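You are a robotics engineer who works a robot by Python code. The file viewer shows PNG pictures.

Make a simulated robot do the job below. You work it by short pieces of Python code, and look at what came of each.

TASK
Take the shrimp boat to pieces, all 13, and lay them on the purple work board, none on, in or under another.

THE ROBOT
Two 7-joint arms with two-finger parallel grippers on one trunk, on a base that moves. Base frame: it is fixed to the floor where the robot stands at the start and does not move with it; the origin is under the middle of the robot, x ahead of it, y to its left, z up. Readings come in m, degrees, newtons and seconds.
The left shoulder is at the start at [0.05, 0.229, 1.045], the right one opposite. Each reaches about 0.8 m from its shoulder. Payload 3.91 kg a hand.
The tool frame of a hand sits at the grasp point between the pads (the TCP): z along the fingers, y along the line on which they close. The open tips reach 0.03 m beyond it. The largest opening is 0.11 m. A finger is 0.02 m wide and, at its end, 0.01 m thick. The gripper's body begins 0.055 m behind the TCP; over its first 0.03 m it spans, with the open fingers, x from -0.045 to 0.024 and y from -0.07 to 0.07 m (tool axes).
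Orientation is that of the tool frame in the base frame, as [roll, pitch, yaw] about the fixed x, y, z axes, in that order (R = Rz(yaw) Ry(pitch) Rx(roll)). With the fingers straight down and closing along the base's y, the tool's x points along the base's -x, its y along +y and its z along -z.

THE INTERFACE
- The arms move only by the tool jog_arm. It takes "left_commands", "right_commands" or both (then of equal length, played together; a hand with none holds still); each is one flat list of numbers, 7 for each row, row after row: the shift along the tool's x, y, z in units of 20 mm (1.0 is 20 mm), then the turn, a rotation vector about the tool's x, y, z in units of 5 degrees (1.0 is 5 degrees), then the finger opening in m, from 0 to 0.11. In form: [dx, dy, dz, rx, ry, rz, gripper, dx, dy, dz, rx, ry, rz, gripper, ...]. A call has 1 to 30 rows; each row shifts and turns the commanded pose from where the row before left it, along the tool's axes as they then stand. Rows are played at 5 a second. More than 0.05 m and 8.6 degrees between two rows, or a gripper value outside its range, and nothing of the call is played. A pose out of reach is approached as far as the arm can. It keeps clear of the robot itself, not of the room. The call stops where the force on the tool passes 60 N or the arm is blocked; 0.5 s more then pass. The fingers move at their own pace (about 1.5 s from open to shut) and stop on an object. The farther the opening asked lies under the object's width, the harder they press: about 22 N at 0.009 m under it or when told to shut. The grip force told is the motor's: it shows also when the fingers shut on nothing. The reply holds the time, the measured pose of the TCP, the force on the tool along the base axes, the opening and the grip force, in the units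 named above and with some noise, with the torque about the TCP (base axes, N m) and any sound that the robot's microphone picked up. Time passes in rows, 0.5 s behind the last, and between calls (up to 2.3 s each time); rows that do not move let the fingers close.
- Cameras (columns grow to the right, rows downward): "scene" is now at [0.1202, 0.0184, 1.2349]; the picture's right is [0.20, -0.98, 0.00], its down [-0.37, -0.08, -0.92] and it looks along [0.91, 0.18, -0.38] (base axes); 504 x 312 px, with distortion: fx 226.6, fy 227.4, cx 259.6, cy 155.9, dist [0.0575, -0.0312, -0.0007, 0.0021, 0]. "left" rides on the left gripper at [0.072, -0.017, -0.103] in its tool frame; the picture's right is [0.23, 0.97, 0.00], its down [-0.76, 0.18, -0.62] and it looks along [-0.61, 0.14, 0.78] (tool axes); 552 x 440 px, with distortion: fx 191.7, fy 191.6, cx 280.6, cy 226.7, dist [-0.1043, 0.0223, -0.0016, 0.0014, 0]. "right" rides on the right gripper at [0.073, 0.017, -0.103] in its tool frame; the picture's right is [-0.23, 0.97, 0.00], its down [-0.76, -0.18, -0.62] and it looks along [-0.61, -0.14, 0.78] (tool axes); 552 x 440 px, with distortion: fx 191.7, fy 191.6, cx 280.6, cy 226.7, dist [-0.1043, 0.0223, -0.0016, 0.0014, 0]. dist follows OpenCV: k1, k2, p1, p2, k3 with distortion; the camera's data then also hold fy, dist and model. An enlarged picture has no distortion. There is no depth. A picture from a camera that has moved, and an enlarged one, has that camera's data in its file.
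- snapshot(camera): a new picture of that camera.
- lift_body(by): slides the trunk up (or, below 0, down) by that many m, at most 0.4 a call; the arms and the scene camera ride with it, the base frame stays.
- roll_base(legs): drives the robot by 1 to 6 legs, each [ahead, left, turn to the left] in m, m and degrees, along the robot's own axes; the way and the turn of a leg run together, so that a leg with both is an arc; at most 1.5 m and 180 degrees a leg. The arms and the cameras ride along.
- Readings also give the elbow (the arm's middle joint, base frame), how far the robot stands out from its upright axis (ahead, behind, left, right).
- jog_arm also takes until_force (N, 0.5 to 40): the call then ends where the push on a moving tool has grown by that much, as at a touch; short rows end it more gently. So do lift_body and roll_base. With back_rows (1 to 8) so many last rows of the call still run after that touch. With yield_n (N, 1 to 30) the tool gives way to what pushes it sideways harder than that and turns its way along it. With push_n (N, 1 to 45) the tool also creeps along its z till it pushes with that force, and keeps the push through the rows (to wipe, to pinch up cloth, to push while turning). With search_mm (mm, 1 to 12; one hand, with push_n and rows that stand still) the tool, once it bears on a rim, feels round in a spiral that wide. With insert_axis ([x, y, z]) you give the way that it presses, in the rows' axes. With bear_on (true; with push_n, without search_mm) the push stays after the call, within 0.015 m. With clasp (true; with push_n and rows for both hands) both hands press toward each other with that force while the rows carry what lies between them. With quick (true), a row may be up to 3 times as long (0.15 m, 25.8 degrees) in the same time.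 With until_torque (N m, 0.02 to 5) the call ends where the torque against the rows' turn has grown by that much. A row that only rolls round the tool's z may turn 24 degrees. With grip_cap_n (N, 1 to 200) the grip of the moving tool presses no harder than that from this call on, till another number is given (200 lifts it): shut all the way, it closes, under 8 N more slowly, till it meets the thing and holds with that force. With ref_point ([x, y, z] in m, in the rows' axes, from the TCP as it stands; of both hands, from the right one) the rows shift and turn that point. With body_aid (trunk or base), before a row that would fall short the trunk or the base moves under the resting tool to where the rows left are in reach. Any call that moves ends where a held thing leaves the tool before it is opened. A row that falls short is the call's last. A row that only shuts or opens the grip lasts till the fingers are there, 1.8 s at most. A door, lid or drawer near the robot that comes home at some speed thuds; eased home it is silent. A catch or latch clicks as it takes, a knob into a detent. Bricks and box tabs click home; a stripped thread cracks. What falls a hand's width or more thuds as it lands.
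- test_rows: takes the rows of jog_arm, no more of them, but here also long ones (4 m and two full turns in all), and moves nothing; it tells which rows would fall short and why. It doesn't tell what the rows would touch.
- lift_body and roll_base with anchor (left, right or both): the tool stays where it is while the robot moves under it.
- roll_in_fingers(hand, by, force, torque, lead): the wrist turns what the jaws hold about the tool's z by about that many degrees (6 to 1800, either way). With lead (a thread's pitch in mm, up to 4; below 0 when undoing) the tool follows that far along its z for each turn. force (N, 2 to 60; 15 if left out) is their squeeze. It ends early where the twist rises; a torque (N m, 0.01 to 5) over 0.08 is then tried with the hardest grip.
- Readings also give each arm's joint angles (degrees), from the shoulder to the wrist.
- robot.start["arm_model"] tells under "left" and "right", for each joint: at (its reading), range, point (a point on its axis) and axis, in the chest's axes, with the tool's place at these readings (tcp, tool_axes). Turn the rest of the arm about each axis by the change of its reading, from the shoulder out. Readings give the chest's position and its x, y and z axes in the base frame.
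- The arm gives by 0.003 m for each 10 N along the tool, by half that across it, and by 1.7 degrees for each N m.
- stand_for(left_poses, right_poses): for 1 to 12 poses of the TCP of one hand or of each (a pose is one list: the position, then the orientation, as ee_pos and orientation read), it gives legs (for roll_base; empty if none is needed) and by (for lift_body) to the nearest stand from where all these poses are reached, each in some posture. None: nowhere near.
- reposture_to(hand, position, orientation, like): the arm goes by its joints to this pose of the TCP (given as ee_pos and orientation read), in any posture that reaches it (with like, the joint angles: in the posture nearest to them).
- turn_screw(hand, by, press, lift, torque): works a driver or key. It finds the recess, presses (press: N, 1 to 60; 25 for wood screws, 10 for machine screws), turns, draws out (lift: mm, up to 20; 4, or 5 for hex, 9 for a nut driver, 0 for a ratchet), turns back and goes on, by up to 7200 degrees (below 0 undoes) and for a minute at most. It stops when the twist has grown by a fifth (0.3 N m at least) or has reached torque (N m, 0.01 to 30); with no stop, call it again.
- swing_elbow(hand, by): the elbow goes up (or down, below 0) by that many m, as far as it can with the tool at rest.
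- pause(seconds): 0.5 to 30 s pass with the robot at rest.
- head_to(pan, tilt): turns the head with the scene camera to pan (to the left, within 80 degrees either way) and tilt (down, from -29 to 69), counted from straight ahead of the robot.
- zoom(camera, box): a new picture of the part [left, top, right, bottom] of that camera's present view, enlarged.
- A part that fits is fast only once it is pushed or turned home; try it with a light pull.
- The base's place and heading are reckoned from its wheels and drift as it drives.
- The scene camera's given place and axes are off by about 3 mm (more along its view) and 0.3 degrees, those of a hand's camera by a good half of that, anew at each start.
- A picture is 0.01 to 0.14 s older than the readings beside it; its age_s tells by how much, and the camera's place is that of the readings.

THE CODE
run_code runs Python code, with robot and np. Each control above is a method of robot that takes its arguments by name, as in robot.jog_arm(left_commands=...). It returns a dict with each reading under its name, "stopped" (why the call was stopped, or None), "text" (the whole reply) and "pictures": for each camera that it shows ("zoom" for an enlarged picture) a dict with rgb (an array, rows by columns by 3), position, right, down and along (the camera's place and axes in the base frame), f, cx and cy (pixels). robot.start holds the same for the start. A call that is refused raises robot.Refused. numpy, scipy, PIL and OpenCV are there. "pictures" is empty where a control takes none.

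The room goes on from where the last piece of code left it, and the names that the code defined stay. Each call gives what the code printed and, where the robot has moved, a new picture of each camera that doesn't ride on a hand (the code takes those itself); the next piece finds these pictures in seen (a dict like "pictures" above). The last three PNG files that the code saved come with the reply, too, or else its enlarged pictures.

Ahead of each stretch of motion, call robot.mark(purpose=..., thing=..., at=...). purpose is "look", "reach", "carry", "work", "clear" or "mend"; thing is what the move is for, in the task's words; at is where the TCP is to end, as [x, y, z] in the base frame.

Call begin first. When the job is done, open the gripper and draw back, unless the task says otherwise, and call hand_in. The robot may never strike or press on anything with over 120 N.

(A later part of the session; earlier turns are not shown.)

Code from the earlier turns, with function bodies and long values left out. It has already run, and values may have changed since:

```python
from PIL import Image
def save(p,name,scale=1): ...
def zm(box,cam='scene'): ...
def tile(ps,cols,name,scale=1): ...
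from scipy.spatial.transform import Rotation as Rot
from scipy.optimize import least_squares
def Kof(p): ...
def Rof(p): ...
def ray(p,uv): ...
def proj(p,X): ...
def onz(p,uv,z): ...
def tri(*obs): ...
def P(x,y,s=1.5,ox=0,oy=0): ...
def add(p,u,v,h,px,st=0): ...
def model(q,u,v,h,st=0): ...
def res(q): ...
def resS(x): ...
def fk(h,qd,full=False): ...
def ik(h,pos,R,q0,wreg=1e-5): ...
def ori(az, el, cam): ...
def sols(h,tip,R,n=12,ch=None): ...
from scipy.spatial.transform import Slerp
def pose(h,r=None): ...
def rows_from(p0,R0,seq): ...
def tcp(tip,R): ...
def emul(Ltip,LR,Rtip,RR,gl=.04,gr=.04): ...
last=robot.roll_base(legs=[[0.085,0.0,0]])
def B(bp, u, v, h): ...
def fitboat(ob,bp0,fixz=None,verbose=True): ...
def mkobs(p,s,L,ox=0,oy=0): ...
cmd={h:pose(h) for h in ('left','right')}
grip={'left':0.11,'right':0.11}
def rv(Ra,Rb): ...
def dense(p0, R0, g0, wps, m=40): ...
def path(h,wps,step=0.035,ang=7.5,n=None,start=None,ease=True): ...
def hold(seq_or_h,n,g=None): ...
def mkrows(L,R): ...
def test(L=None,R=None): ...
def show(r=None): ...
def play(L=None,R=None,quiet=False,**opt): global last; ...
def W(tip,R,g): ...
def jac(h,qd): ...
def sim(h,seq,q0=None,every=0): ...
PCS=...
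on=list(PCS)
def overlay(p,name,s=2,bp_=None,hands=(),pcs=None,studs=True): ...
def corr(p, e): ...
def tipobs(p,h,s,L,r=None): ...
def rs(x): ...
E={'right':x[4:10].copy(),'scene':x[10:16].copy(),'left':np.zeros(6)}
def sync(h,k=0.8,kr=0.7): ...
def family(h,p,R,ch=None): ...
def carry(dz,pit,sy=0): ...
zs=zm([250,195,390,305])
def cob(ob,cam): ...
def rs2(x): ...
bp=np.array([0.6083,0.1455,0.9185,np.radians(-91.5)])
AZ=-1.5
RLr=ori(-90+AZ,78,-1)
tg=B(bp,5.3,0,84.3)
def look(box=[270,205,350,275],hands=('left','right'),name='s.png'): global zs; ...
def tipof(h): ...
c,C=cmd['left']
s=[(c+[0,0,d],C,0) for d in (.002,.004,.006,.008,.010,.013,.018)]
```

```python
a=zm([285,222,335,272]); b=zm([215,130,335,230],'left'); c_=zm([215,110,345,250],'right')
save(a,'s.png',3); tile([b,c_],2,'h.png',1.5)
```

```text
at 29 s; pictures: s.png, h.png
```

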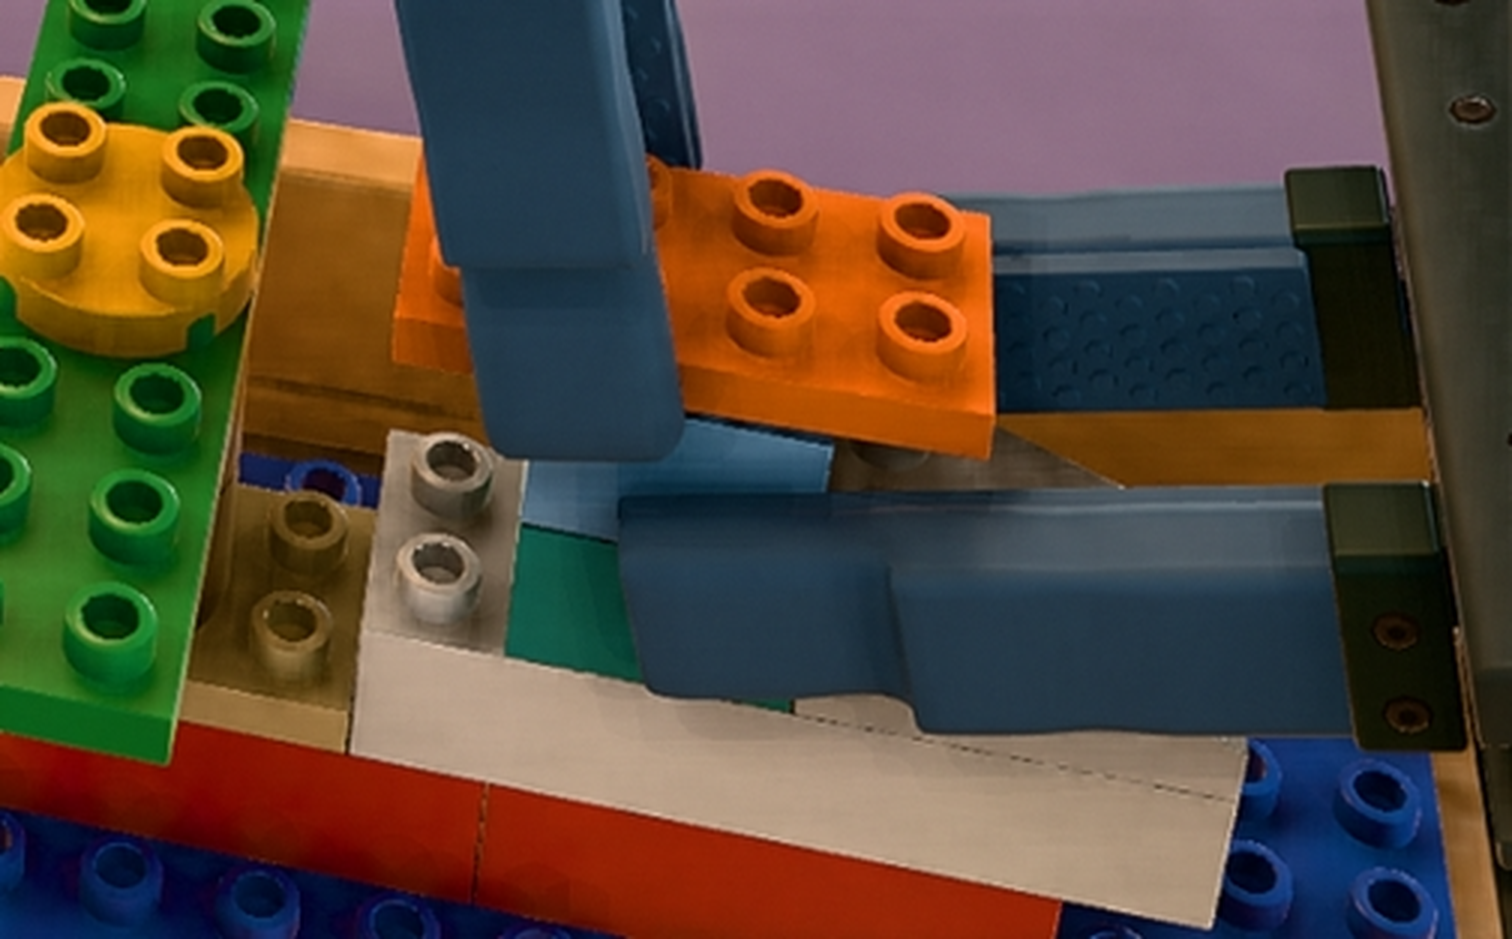

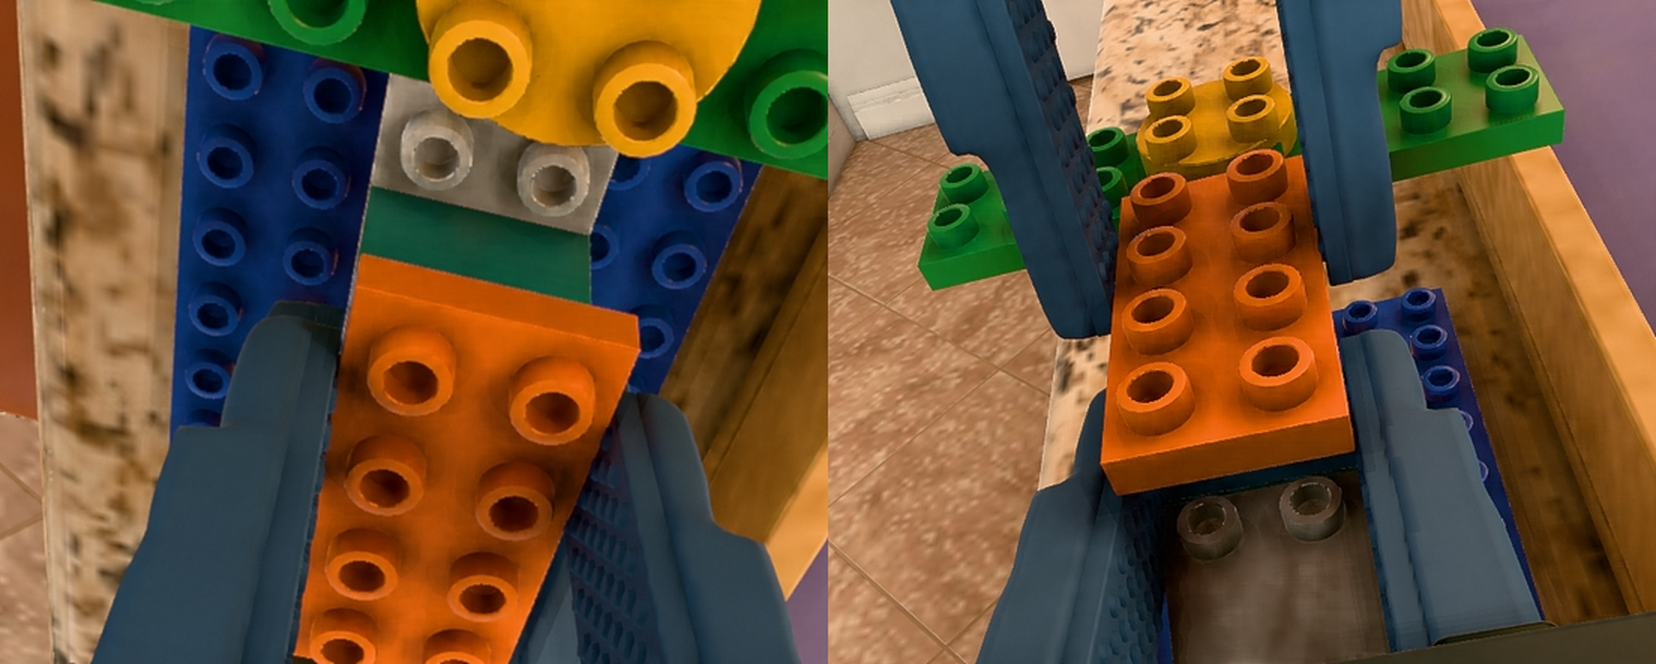

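```python
Rhold=(cmd['right'][0].copy(),cmd['right'][1].copy()); cmd['right']=pose('right')
c,C=cmd['left']
sL=[(c+[0,0,d],C,0) for d in (.002,.004,.007,.011,.016)]
pr_,Rr_=cmd['right']; tgt=(Rhold[0]+[0,0,.0005],Rhold[1],0)
sR=hold('right',1)+path('right',[tgt],n=4,ease=False)
robot.mark(purpose='work',thing='orange plate',at=(c+[0,0,.016]).tolist())
play(sL,sR,until_force=8)
look()
```

```text
L tip [0.6094 0.1552 1.0153] err mm [0. 0. 0.] deg [0. 0. 0.] F [-1.6, 1.7, -1.3] M [-0.1, 0.04, -0.05] w 0.031 g 22.0 q [111, 15, -111, 78, 120, -71, -37] elb [0.4336, 0.4415, 1.2734]
R tip [0.6107 0.15   0.9928] err mm [0. 0. 0.] deg [0. 0. 0.] F [1.7, -1.4, 0.3] M [0.15, 0.05, -0.07] w 0.0311 g 22.3 q [101, 32, -132, 86, -147, -43, 53] elb [0.4164, -0.2295, 1.209]
t 29.9 chest [0.0985, 0.1496, 1.1692] stopped: stopped in row 4 (left hand): the force on the tool changed by as much as was asked; the commanded pose now lies on the row's line, as far along as the tool got {"left joints allow a turn about the tool's z of": [140.0, -230.0], "right joints allow a turn about the tool's z of": [130.0, -230.0], 'stops so far': 1, 'stopped in row 4 (left hand)': "the force on the tool changed by as much as was asked; the commanded pose now lies on the row's line, as far along as the tool got"}
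at 30 s; pictures: scene, s.png
```

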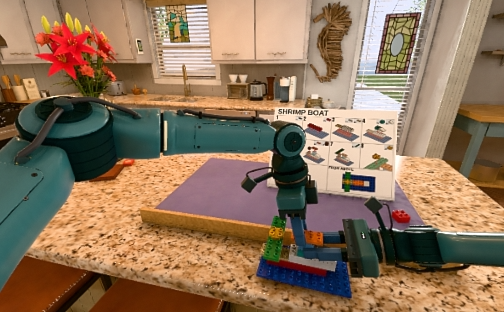

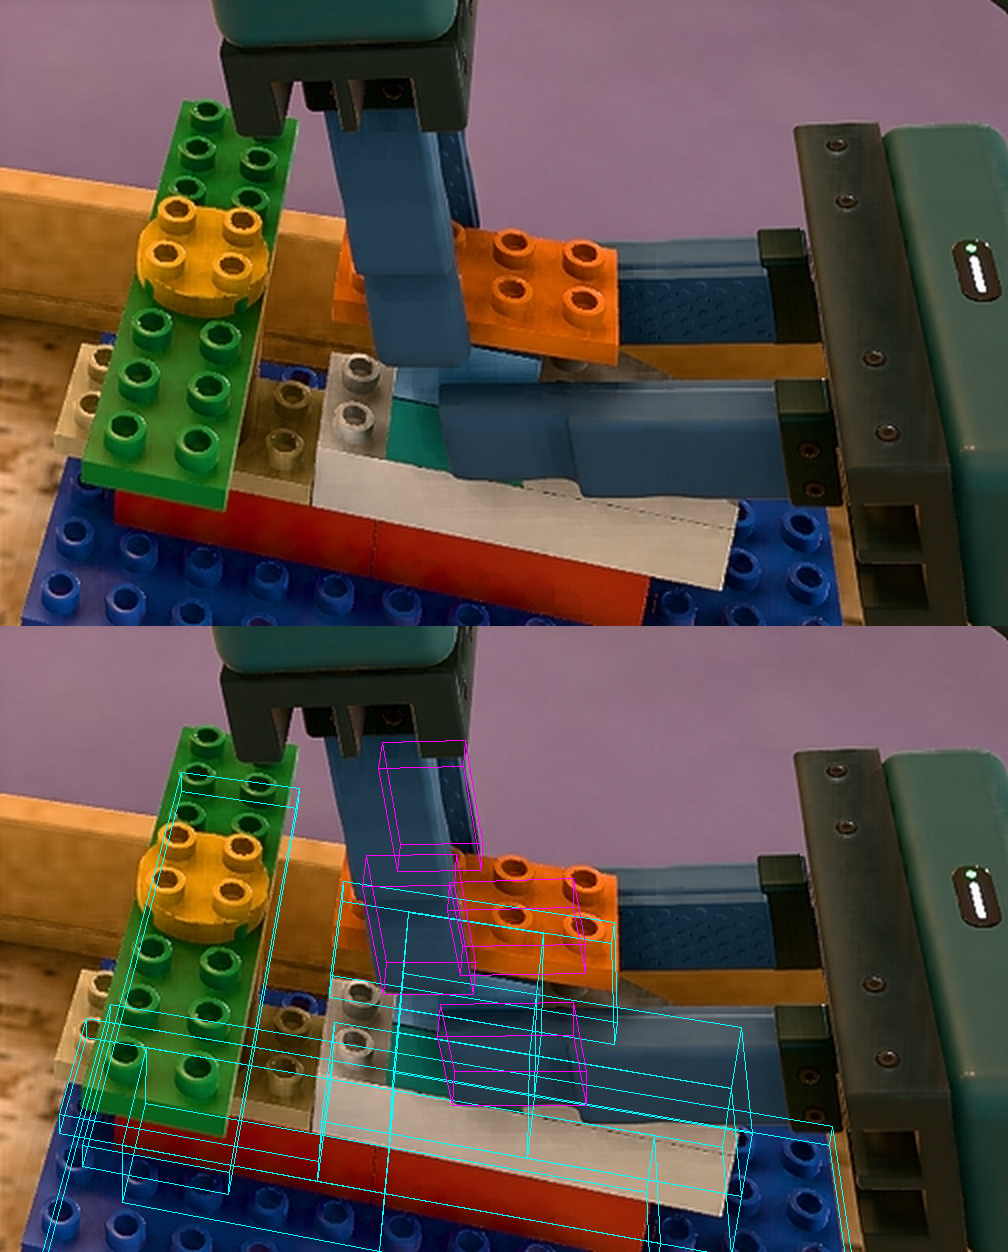

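```python
c,C=cmd['left']
sL=[(c+[0,0,d],C,0) for d in (.001,.002,.003,.005,.007,.009,.012,.016)]
sR=path('right',[tgt],n=5,ease=False)
play(sL,sR,until_force=26)
a=zm([285,218,335,268]); save(a,'s.png',3)
```

```text
L tip [0.6099 0.158  1.0297] err mm [ 0.5  2.8 -1.5] deg [ 0.1 -0.   0.5] F [-0.3, -0.3, 0.1] M [0.02, -0.02, 0.01] w 0.0308 g 21.7 q [112, 16, -110, 77, 121, -73, -36] elb [0.4329, 0.4439, 1.28]
R tip [0.6085 0.1498 0.9819] err mm [-0.1  0.6 -0.1] deg [-1.   0.3  0.5] F [-0.5, 0.2, -0.8] M [0.0, 0.03, 0.02] w 0.0311 g 21.5 q [102, 31, -134, 86, -148, -43, 54] elb [0.4176, -0.2279, 1.2132]
t 32.6 chest [0.0985, 0.1495, 1.1692] stopped: None {"left joints allow a turn about the tool's z of": [140.0, -230.0], "right joints allow a turn about the tool's z of": [120.0, -230.0], 'stops so far': 1}
at 33 s; pictures: scene, s.png
```

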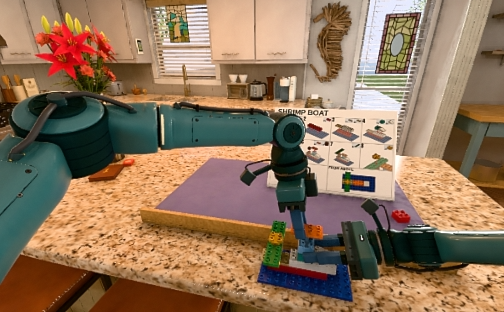

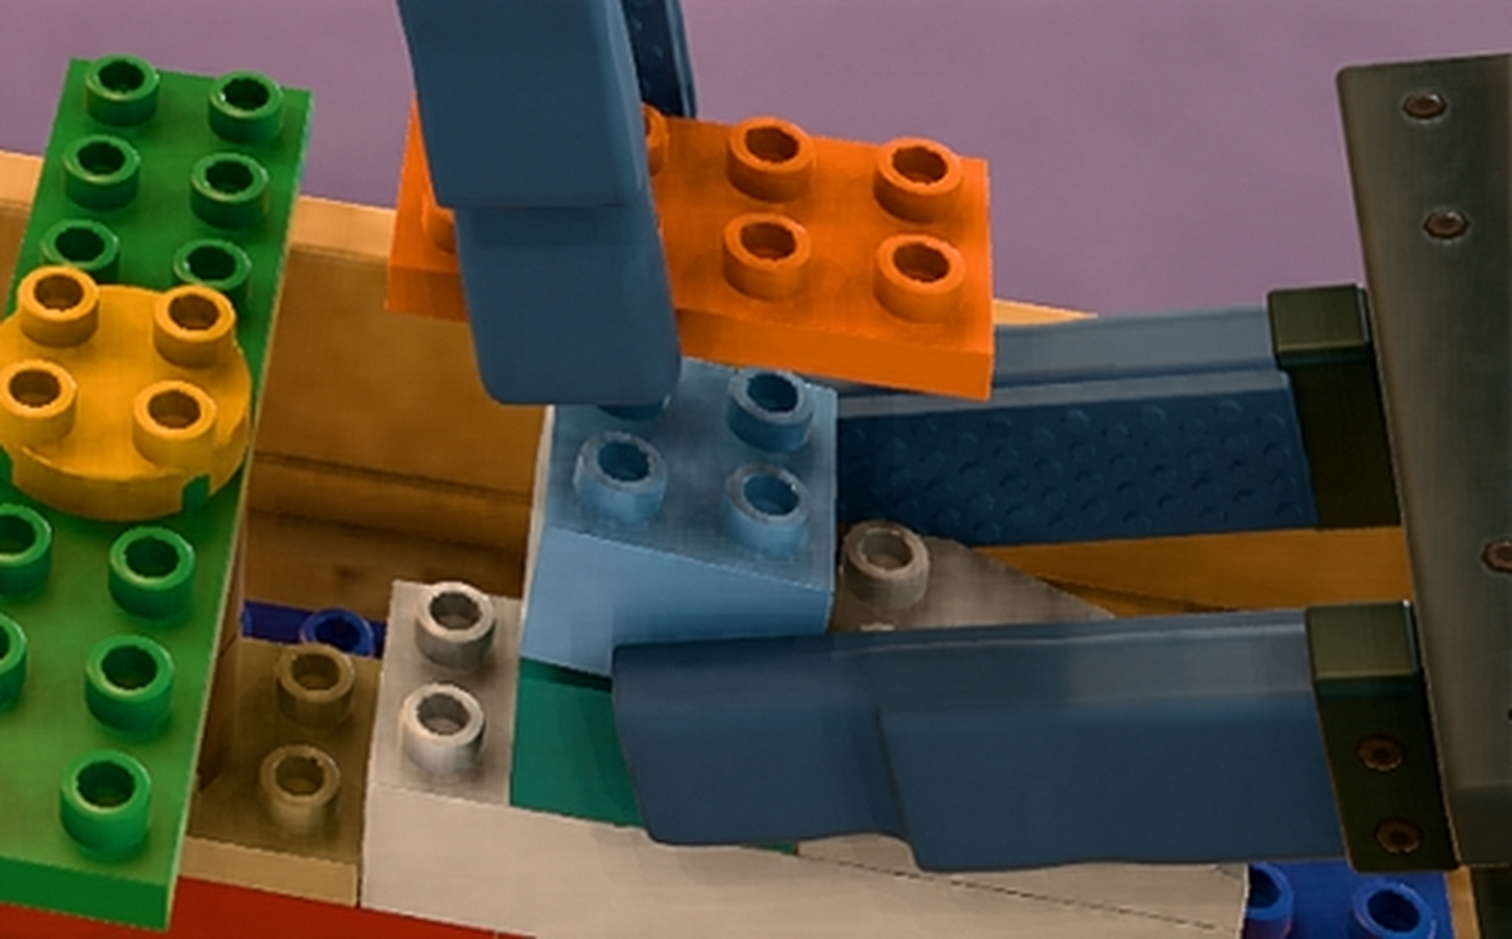

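```python
zL=zm([220,150,330,240],'left'); save(zL,'l.png',2); zs1=a
b=zm([215,110,345,250],'right'); save(b,'r.png',2)
```

```text
at 33 s; pictures: l.png, r.png
```

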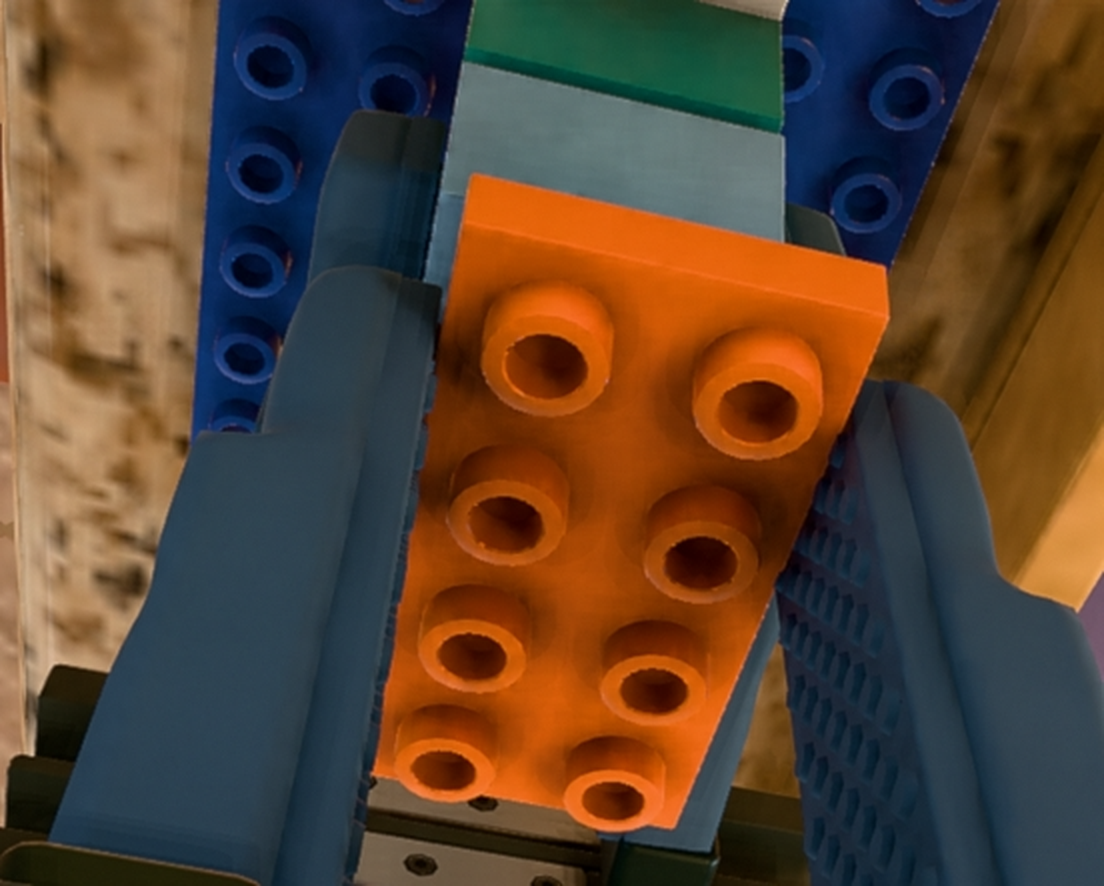

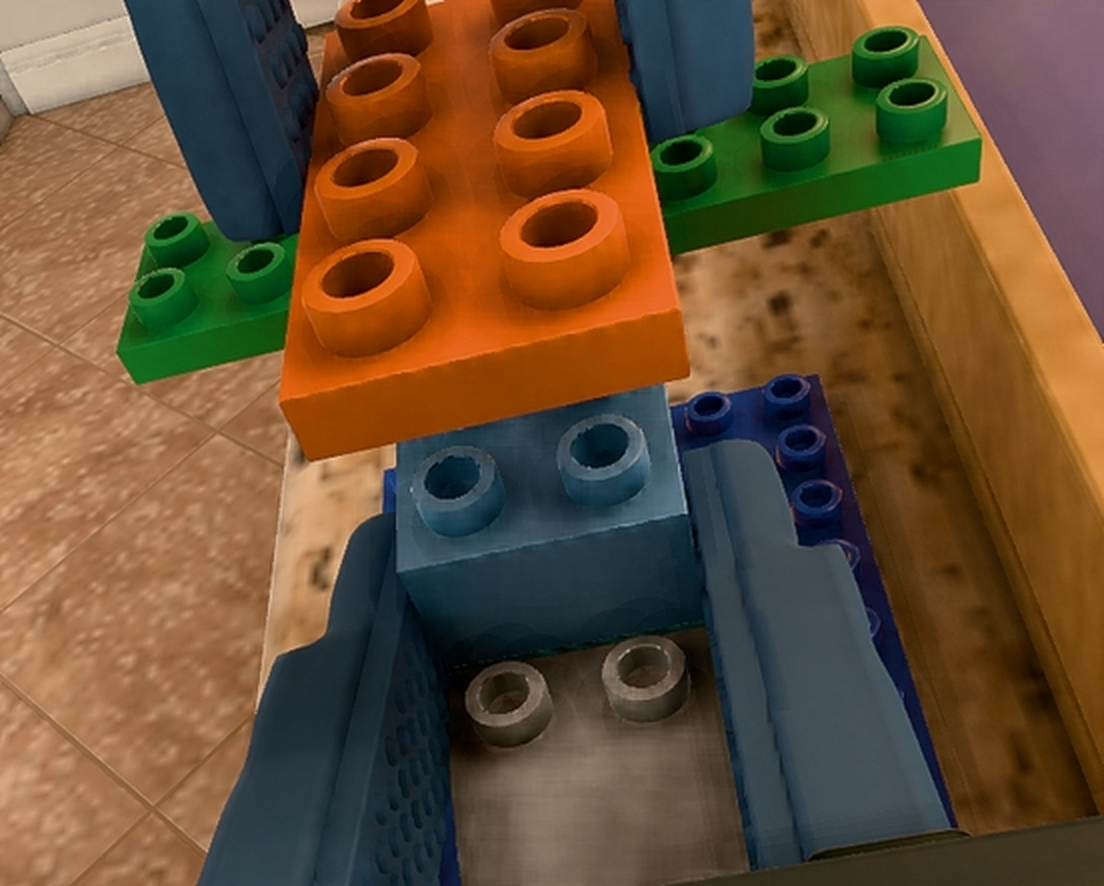

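```python
def fit6(ob,x0):
    # ob: (p, local xyz, px); returns position and rotation of the local frame
    def rs(x):
        R_=Rot.from_rotvec(x[3:]).as_matrix(); return np.concatenate([proj(p,x[:3]+R_@np.array(l))[0]-px for p,l,px in ob])
    f=least_squares(rs,x0,x_scale=[.001]*3+[.01]*3); print('res',np.abs(f.fun).max().round(1)); return f.x[:3],Rot.from_rotvec(f.x[3:]).as_matrix()
def loc(u,v,h,u0,h0): return [(u-u0)*.016,-v*.016,(h-h0)/1000]   # local x to the bow, y = -v, z up
pc=corr(zL,E['left'])
ob=[(pc,loc(u,v,h,6,83.2),P(*c,s=2)) for u,v,h,c in [(4.5,.5,93.2,(545,366)),(4.5,-.5,93.2,(758,411)),(5.5,.5,93.2,(505,523)),(5.5,-.5,93.2,(699,562)),(6.5,.5,93.2,(472,655)),(6.5,-.5,93.2,(652,690)),(7.5,.5,93.2,(443,769)),(7.5,-.5,93.2,(613,801)),(4,1,83.2,(470,173)),(4,-1,83.2,(886,266)),(4,-1,89.6,(889,319)),(4,1,89.6,(462,223)),(8,-1,89.6,(675,828))]]
o_,R_=fit6(ob,np.r_[B(bp,6,0,110),0,0,bp[3]])
pl_,Rl_=pose('left'); tp=pl_+Rl_[:,2]*.03
print('tip in plate frame mm',(R_.T@(tp-o_)*1000).round(1),'tool z in plate frame',R_.T@Rl_[:,2],'plate up',R_[:,2])
pc=corr(zs1,E['scene'])
ob=[(pc,loc(u,v,h,6,83.2),P(*c,s=3)) for u,v,h,c in [(6.5,.5,93.2,(766,243)),(6.5,-.5,93.2,(769,146)),(7.5,.5,93.2,(919,264)),(7.5,-.5,93.2,(917,167)),(8,1,83.2,(991,399)),(8,1,89.6,(994,351)),(8,-1,89.6,(988,159)),(4,1,83.2,(386,305)),(4,1,89.6,(389,255))]]
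o2,R2=fit6(ob,np.r_[B(bp,6,0,110),0,0,bp[3]]); print(o_,o2,(R2.T@(tp-o2)*1000).round(1),R2[:,2])
```

```text
res 2.1
tip in plate frame mm [-12.9  -0.2   3.8] tool z in plate frame [ 0.2018  0.0039 -0.9794] plate up [0.0056 0.0043 1.    ]
res 1.1
[0.6098 0.1451 1.026 ] [0.6157 0.1475 1.0264] [-10.4  -6.1   3.2] [ 0.0172 -0.0069  0.9998]
at 33 s; pictures: none, as the robot has not moved
```

```python
ZB=0.9302
def tipc(h): return cmd[h][0]+cmd[h][1][:,2]*.03
def laypath(xy,el,th,via_z=None,g=0):
    t=tipc('left'); R0=cmd['left'][1]; Rl=ori(AZ,el,-1); end=np.array([xy[0],xy[1],ZB+th])
    vz=via_z or max(t[2]+.005,ZB+th+.075)
    mid=(t+end)/2; mid[2]=vz
    Rm=Slerp([0,1],Rot.from_matrix([R0,Rl]))(.55).as_matrix()
    wps=[]
    if vz-t[2]>.02: wps.append(W(t+[0,.002,(vz-t[2])*.7],R0,g))
    wps+=[W(mid,Rm,g),W(end+[-.002,0,.042],Rl,g),W(end,Rl,g)]
    s=path('left',wps,step=.035,ang=7.5)
    # gentle last millimetres
    e=s[-1]; s=s[:-1]+[(e[0]+[0,0,.002],e[1],g),e] if s[-2][0][2]-e[0][2]>.004 else s
    return s
sync('left',.5,.5); sync('right',.3,.6)
sL=laypath([.733,.334],78,.0032)
Rh=ori(90+AZ,11,1); th=B(bp,5.35,0,47.3)
sR=hold('right',3,.044)+path('right',[W(th,Rh,.044)],step=.006,ang=2,start=(*cmd['right'],.044)); sR+=hold(sR,1)+hold(sR,1,0.0)
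print(len(sL),len(sR),test(sL,sR))
robot.mark(purpose='carry',thing='orange plate',at=sL[-1][0].tolist())
play(sL,sR)
a=zm([190,170,270,230]); b=zm([255,215,365,305]); zs=b; tile([a,overlay(corr(b,E['scene']),'x.png',1,bp,['right'],pcs=['base','teal','white','green'])],1,'s.png',2)
```

```text
16 10 every row is in reach
L tip [0.7333 0.3328 0.9338] err mm [ 0.3 -1.4  0.4] deg [ 0.3 -0.   0.1] F [-0.5, -0.5, 1.9] M [-0.03, 0.07, -0.03] w 0.0308 g 21.7 q [104, 22, -124, 63, 109, -62, 34] elb [0.435, 0.4783, 1.2299]
R tip [0.6082 0.1568 0.9655] err mm [-0.4  0.9 -0. ] deg [-0.5 -0.1 -0.1] F [0.6, -0.8, 0.6] M [0.07, 0.05, -0.04] w 0.0312 g 21.9 q [96, 31, -130, 84, -146, -44, 49] elb [0.4233, -0.2242, 1.1846]
t 36.0 chest [0.0979, 0.1485, 1.1697] stopped: None {"left joints allow a turn about the tool's z of": [200.0, -140.0], "right joints allow a turn about the tool's z of": [130.0, -230.0], 'stops so far': 1}
at 36 s; pictures: scene, x.png, s.png
```

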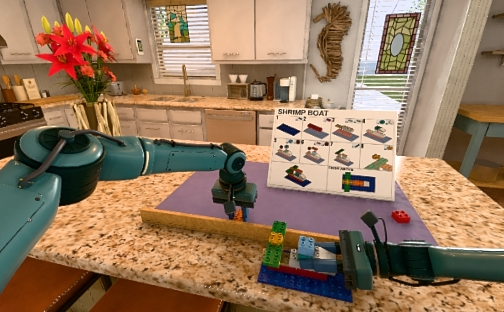

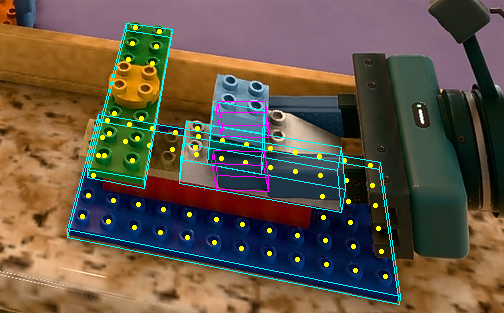

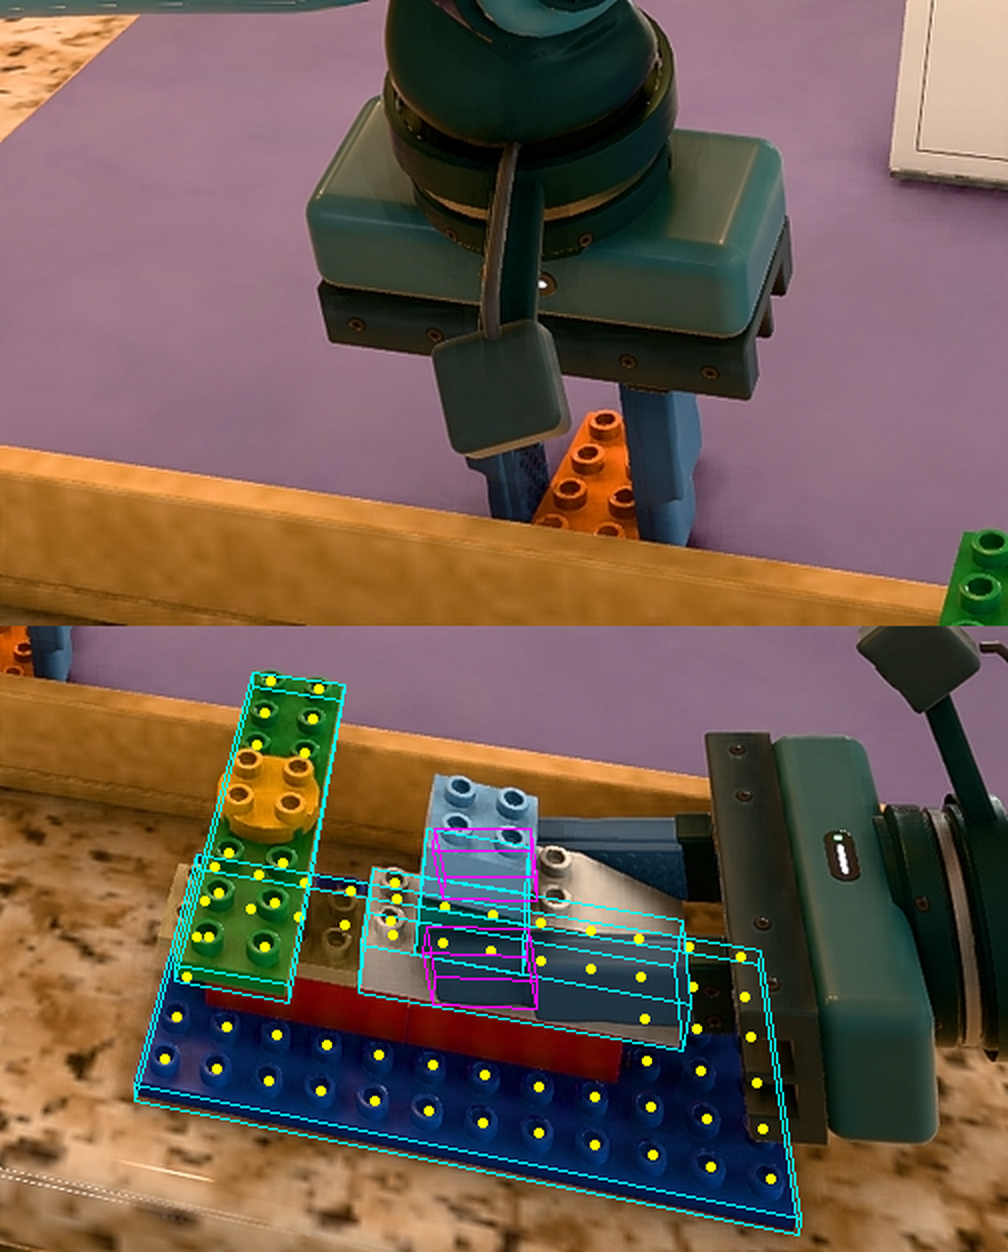

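```python
on.remove('orange')
def release(g=.042):
    robot.mark(purpose='clear',thing=cur,at=(cmd['left'][0]+[0,0,.04]).tolist())
    return hold('left',1,g)
def reachpath(tg,Rt,g0=.042,g1=.044,back=.05,vz=1.04):
    t=tipc('left'); R0=cmd['left'][1]
    pre=tg-Rt[:,2]*back
    mid=(t+pre)/2; mid[2]=max(vz,pre[2])+.005
    Rm=Slerp([0,1],Rot.from_matrix([R0,Rt]))(.5).as_matrix()
    return path('left',[W(t+[-.004,0,.045],R0,g0),W(mid,Rm,.05),W(pre,Rt,.05),W(tg,Rt,g1)],start=(*cmd['left'],g0),step=.035,ang=7.5)
cur='orange plate'
sync('left',.3,.5)
play(L=release(),quiet=True)
Rt=ori(-90+AZ,60,-1); tg=B(bp,6.2,0,72.5)
s=reachpath(tg,Rt); s+=hold(s,1)+hold(s,1,0.0)
Rh0=(cmd['right'][0].copy(),cmd['right'][1].copy())
sR=hold('right',len(s)-5)+[(Rh0[0]+[0,0,-d],Rh0[1],0) for d in (.0015,.003,.004)]
cur='light blue brick'; robot.mark(purpose='reach',thing=cur,at=s[-1][0].tolist())
print(len(s),test(s,sR)); play(s,sR)
look()
```

```text
19 every row is in reach
L tip [0.6086 0.1443 0.9894] err mm [ 0.3  2.  -1.6] deg [-0.  -0.1  0.1] F [-0.9, -1.0, 0.7] M [-0.04, 0.0, -0.01] w 0.0309 g 22.3 q [99, 26, -101, 84, 118, -60, -40] elb [0.4307, 0.4952, 1.2131]
R tip [0.6082 0.1567 0.9656] err mm [-0.4  0.8  4. ] deg [-0.4 -0.1 -0.1] F [-0.1, 0.3, 7.3] M [-0.15, 0.14, -0.04] w 0.0312 g 22.0 q [96, 31, -130, 84, -146, -44, 49] elb [0.4227, -0.2298, 1.1802]
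t 41.1 chest [0.0975, 0.148, 1.1669] stopped: None {"left joints allow a turn about the tool's z of": [130.0, -230.0], "right joints allow a turn about the tool's z of": [130.0, -230.0], 'stops so far': 1}
at 41 s; pictures: scene, s.png
```

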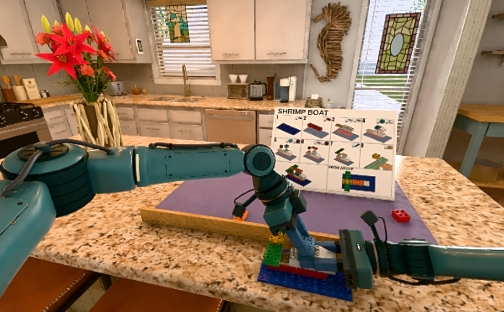

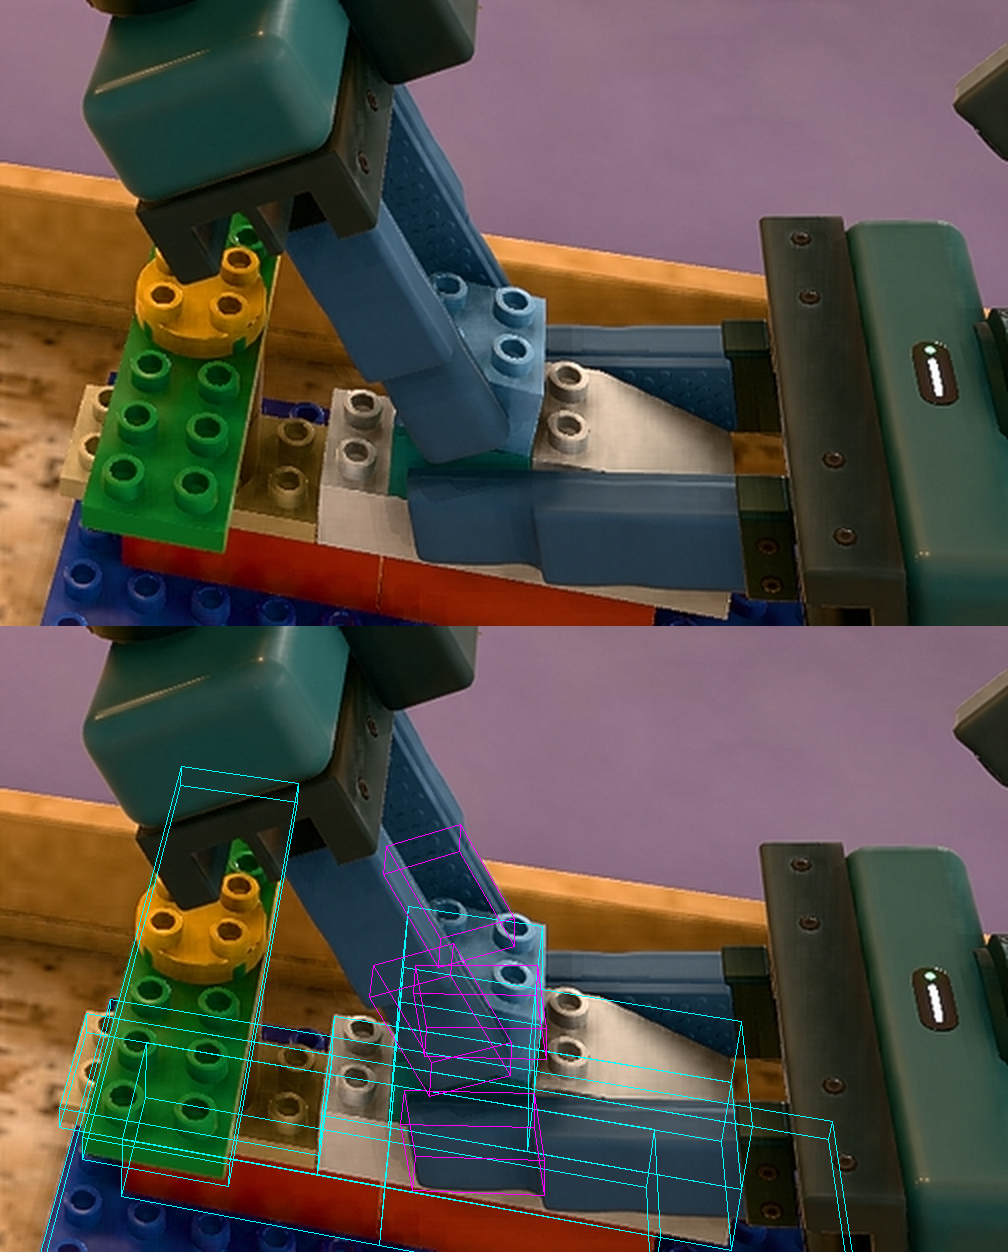

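```python
c,C=cmd['left']; cR,CR=cmd['right']
robot.mark(purpose='work',thing=cur,at=(c+[0,0,.02]).tolist())
play([(c+[0,0,d],C,0) for d in (.002,.004,.006)],[(cR+[0,0,-d],CR,0) for d in (.002,.003)])
look()
```

```text
L tip [0.6088 0.1432 0.9961] err mm [ 0.5  0.9 -0.9] deg [-0.  -0.1  0.1] F [-0.2, -0.1, 0.4] M [0.0, 0.07, 0.01] w 0.0308 g 23.0 q [100, 26, -101, 84, 118, -60, -40] elb [0.434, 0.4951, 1.21]
R tip [0.6086 0.1569 0.9656] err mm [-0.  1.  7.] deg [-0.4 -0.1 -0.1] F [-0.3, 0.5, 10.8] M [-0.2, 0.16, -0.11] w 0.0312 g 22.1 q [96, 31, -130, 84, -146, -45, 49] elb [0.4218, -0.2231, 1.1848]
t 42.7 chest [0.0974, 0.148, 1.167] stopped: None {"left joints allow a turn about the tool's z of": [130.0, -230.0], "right joints allow a turn about the tool's z of": [130.0, -230.0], 'stops so far': 1}
at 43 s; pictures: scene, s.png
```

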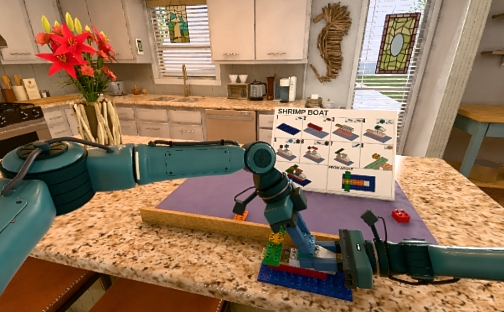

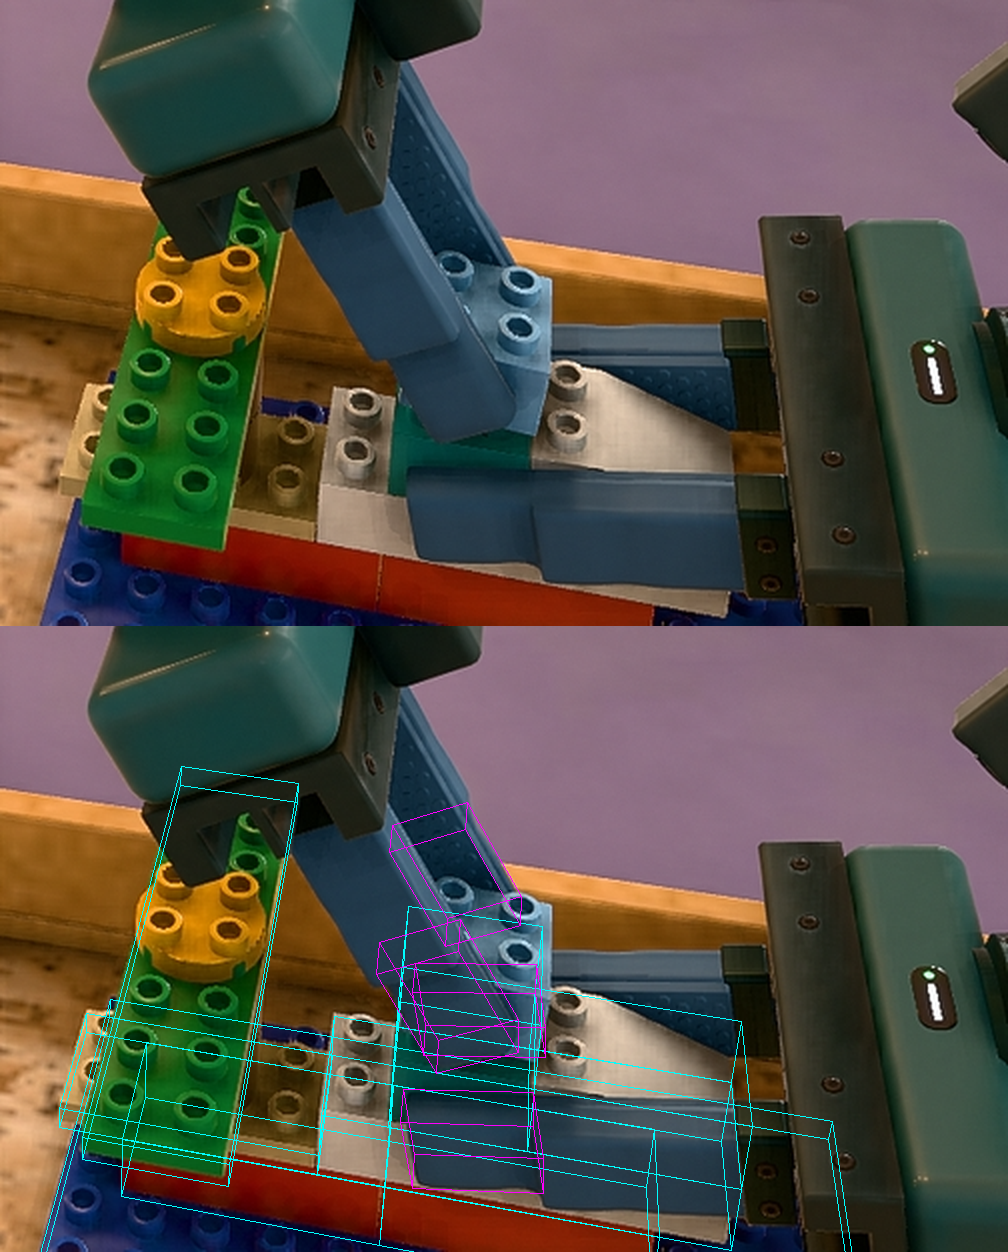

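```python
on.remove('lblue')
sL=laypath([.820,.334],57.5,.0072,via_z=1.05)
Rf=ori(90+AZ,25,1); tf=B(bp,7.24,0,10+9.06)
sR=[(Rh0[0]+[0,0,-.003],Rh0[1],0),(*Rh0,0),(*Rh0,.05),(*Rh0,.072),(*Rh0,.072)]
sR+=path('right',[W(tf+[0,0,.012],Rf,.072),W(tf+[0,0,.002],Rf,.072)],step=.008,ang=3,start=sR[-1])
print(len(sL),len(sR)); T=test(sL,sR); print(T)
if T.startswith('every'):
    robot.mark(purpose='carry',thing=cur,at=sL[-1][0].tolist())
    play(sL,sR)
    a=zm([200,160,280,220]); b=zm([255,215,365,305]); zs=b; tile([a,overlay(corr(b,E['scene']),'x.png',1,bp,['right'],pcs=['base','teal','white','green'],studs=False)],1,'s.png',2)
```

```text
17 13
every row is in reach
L tip [0.8208 0.3358 0.9381] err mm [0.7 1.6 0.6] deg [ 0.1 -0.3  0.6] F [0.6, 0.3, 3.6] M [0.06, -0.16, -0.02] w 0.0308 g 21.7 q [100, 19, -123, 56, 94, -44, 41] elb [0.444, 0.4669, 1.2087]
R tip [0.6072 0.1266 0.9396] err mm [-0.7  1.   0.2] deg [-0.3 -0.2 -0.1] F [-0.4, 0.1, 0.5] M [-0.02, -0.01, 0.0] w 0.0713 g 0.1 q [105, 29, -140, 86, -151, -40, 56] elb [0.4196, -0.2206, 1.2239]
t 46.3 chest [0.0977, 0.1493, 1.1662] stopped: None {"left joints allow a turn about the tool's z of": [210.0, -130.0], "right joints allow a turn about the tool's z of": [120.0, -230.0], 'stops so far': 1}
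at 46 s; pictures: scene, x.png, s.png
```

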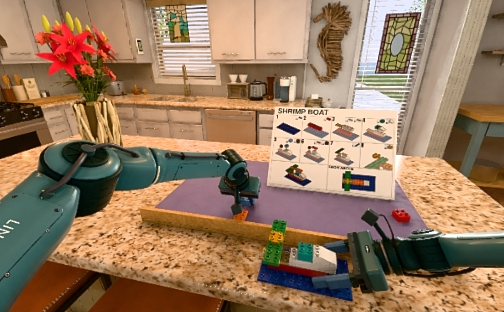

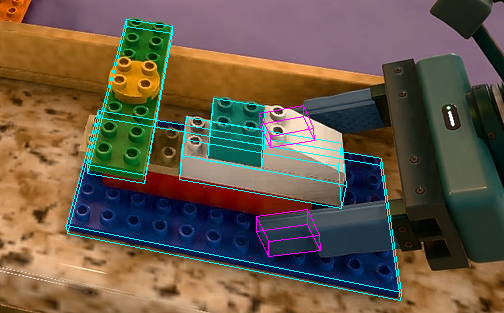

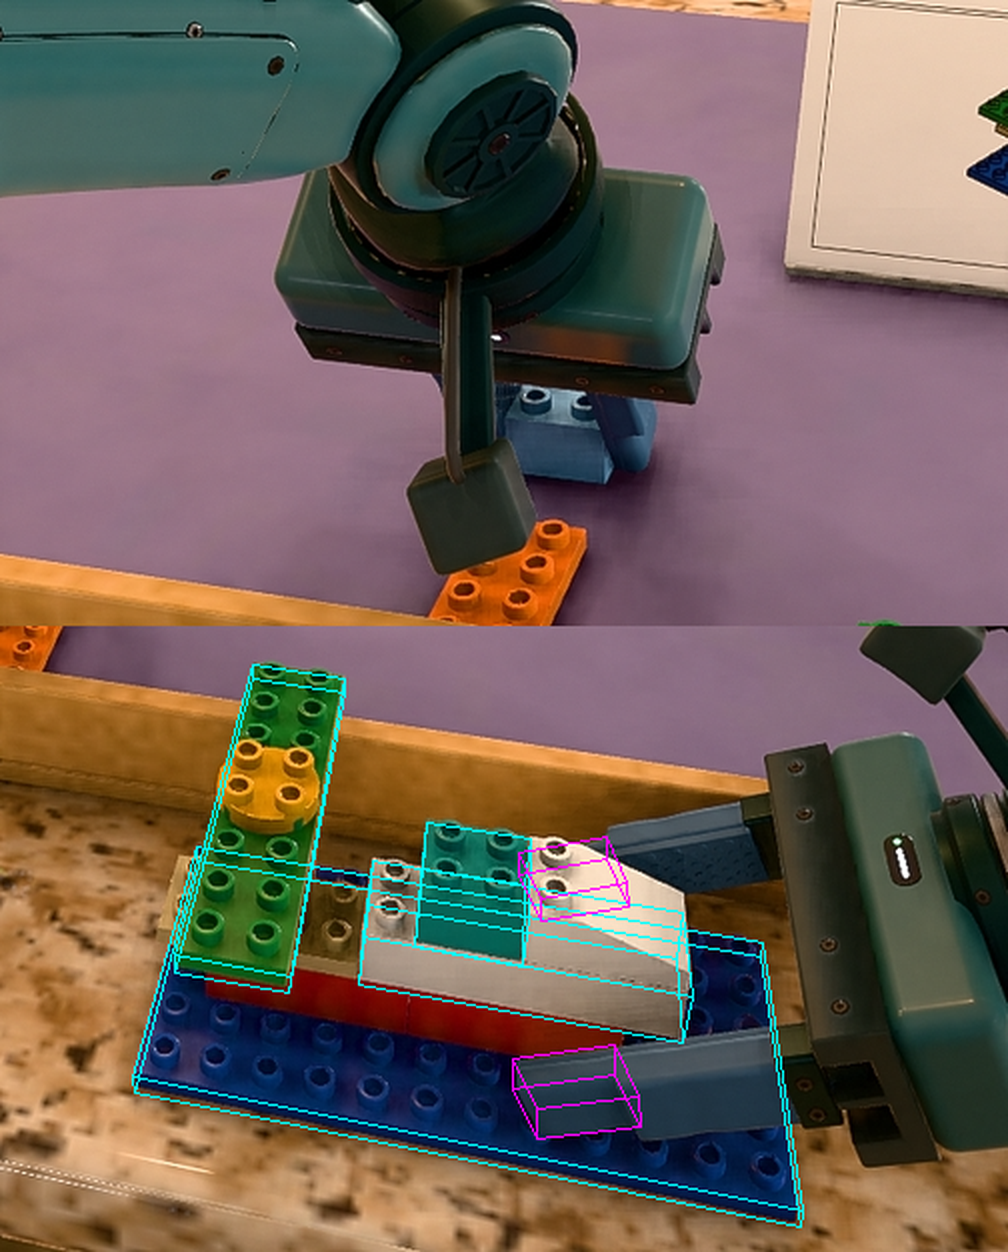

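```python
laid={'orange':(.714,.778,.318,.350,.010),'lblue':(.801,.833,.319,.351,.023)}
def boxpts(x0,x1,y0,y1,z0,z1,d=.005):
    g=[np.linspace(a,b,max(2,int(np.ceil(abs(b-a)/d))+1)) for a,b in((x0,x1),(y0,y1),(z0,z1))]
    X=np.array(np.meshgrid(*g,indexing='ij')).reshape(3,-1).T
    m=np.zeros(len(X),bool)
    for k in range(3): m|=(X[:,k]==g[k][0])|(X[:,k]==g[k][-1])
    return X[m]
def hboxes(h,w):
    w=max(w,.031)/2; cy=-.017 if h=='left' else .017
    return {'f1':(-.01,.01,w,w+.01,.004,.03),'f2':(-.01,.01,-w-.01,-w,.004,.03),'g1':(-.011,.011,w,w+.015,-.055,.004),'g2':(-.011,.011,-w-.015,-w,-.055,.004),
      'body':(-.045,.024,-.053,.053,-.102,-.055),'wrist':(-.036,.036,-.036,.036,-.23,-.102),'cam':(.058,.097,cy-.017,cy+.02,-.13,-.09)}
def dbox(X,b):
    lo=np.array(b[0::2]);hi=np.array(b[1::2]); d=np.maximum(lo-X,X-hi)
    return (np.linalg.norm(np.maximum(d,0),axis=1)+np.minimum(d.max(1),0)).min()
def clear(L=None,R=None,skipL=(),skipR=(),thr=.006):
    n=max(len(L or []),len(R or [])); S={}
    for h,s in(('left',L),('right',R)):
        s=[(*cmd[h],grip[h])]+list(s or []); S[h]=s+[s[-1]]*(n+1-len(s))
    out={}
    a=np.array([np.cos(bp[3]),np.sin(bp[3]),0]); b_=np.array([np.sin(bp[3]),-np.cos(bp[3]),0]); Mb=np.array([a,b_,[0,0,1]]).T; o=B(bp,0,0,0)
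    for k in range(1,n+1):
      for fr in (.5,1):
        st={}
        for h in S:
            p0,R0,g0=S[h][k-1]; p1,R1,g1=S[h][k]; st[h]=(p0+(p1-p0)*fr,Rot.from_rotvec(rv(R0,R1)*fr).as_matrix()@R0,g0+(g1-g0)*fr)
        for h,skip,mv in(('left',skipL,L),('right',skipR,R)):
            if not mv: continue
            p,R_,g=st[h]; oh='right' if h=='left' else 'left'
            for part,bx in hboxes(h,g).items():
                X=p+boxpts(*bx,d=.004 if part[0] in 'fg' else .01)@R_.T; Xb=(X-o)@Mb; ds={}
                for m in on:
                    if m in skip and part[0] in 'fg': continue
                    u0,u1,v0,v1,h0,h1=PCS[m]; ds[m]=dbox(Xb,(u0*.016,u1*.016,v0*.016,v1*.016,h0/1000,h1/1000+(.0036 if m in('base','green','yellow') else 0)))
                Xr=X.copy(); Xr[:,0]-=.024*(X[:,1]-.16); ds['rim']=dbox(Xr,(.677,.690,-.18,.617,.9,.966))
                ds['board']=dbox(X,(.68,1.16,-.19,.61,.9,ZB)); ds['counter']=dbox(X,(.52,1.5,-.4,1.5,.8,bp[2]))
                for m,(x0,x1,y0,y1,hh) in laid.items():
                    if not(m in skip and part[0] in 'fg'): ds['laid '+m]=dbox(X,(x0,x1,y0,y1,.9,ZB+hh))
                Xo=(X-st[oh][0])@st[oh][1]
                for pn,ob_ in hboxes(oh,st[oh][2]).items(): ds['other '+pn]=dbox(Xo,ob_)
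                for m,d in ds.items():
                    key=(h[0],part,m)
                    if d<thr and d<out.get(key,(9,))[0]: out[key]=(d,k)
    print('close:',[(*k,round(v[0]*1000,1),v[1]) for k,v in out.items()])
def reachpath(tg,Rt,g0=.042,g1=.044,pre=None,vz=1.04,gm=.05):
    t=tipc('left'); R0=cmd['left'][1]
    pre=tg+[0,.014,.055] if pre is None else pre
    mid=(t+pre)/2; mid[2]=max(vz,pre[2])+.005
    Rm=Slerp([0,1],Rot.from_matrix([R0,Rt]))(.55).as_matrix()
    return path('left',[W(t+[-.004,0,.05],R0,g0),W(mid,Rm,gm),W(pre,Rt,gm),W(tg,Rt,g1)],start=(*cmd['left'],g0),step=.035,ang=7.5)
sync('left',.3,.5); sync('right',.3,.5)
Rt=ori(-90+AZ,60,-1); tg=B(bp,5.8,0,53.5)
s=reachpath(tg,Rt); s+=hold(s,1)+hold(s,1,0.0)
Rf0=W(tf,Rf,.072)
sR=hold('right',len(s)-8)+[(Rf0[0]+[0,0,-d],Rf,.072) for d in (-.001,.001,.003,.006,.009,.012)]
clear(hold('left',1,.042)+s,hold('right',1)+sR[:-6],skipL=('teal','lblue')); print(len(s),test(s,sR))
```

```text
close: [('l', 'f1', 'board', np.float64(2.0), 1), ('l', 'f2', 'board', np.float64(2.0), 1), ('r', 'f1', 'base', np.float64(2.1), 1), ('r', 'f2', 'base', np.float64(1.9), 1), ('l', 'f1', 'white', np.float64(3.7), 20), ('l', 'f2', 'white', np.float64(3.7), 20)]
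19 every row is in reach
at 46 s; pictures: scene
```

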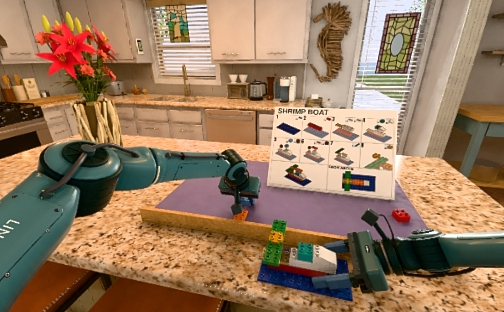

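```python
play(L=release(),quiet=True)
cur='teal brick'; robot.mark(purpose='reach',thing=cur,at=s[-1][0].tolist())
play(s,sR)
look([270,215,360,290])
```

```text
L tip [0.6073 0.1508 0.9744] err mm [-1.2  2.3  2.3] deg [-0.4 -0.2 -0.1] F [1.9, 1.9, 0.8] M [-0.05, -0.04, 0.0] w 0.031 g 22.0 q [96, 27, -100, 85, 116, -59, -41] elb [0.433, 0.5013, 1.1947]
R tip [0.6083 0.1269 0.9388] err mm [ 0.4  1.  12.7] deg [ 1.2 -0.1 -0.1] F [0.3, -0.1, 21.5] M [0.55, 0.16, -0.02] w 0.0713 g 0.1 q [103, 29, -140, 85, -150, -41, 55] elb [0.4211, -0.2219, 1.2129]
t 51.5 chest [0.0966, 0.1499, 1.1672] stopped: None {"left joints allow a turn about the tool's z of": [130.0, -240.0], "right joints allow a turn about the tool's z of": [120.0, -230.0], 'stops so far': 1}
at 52 s; pictures: scene, s.png
```

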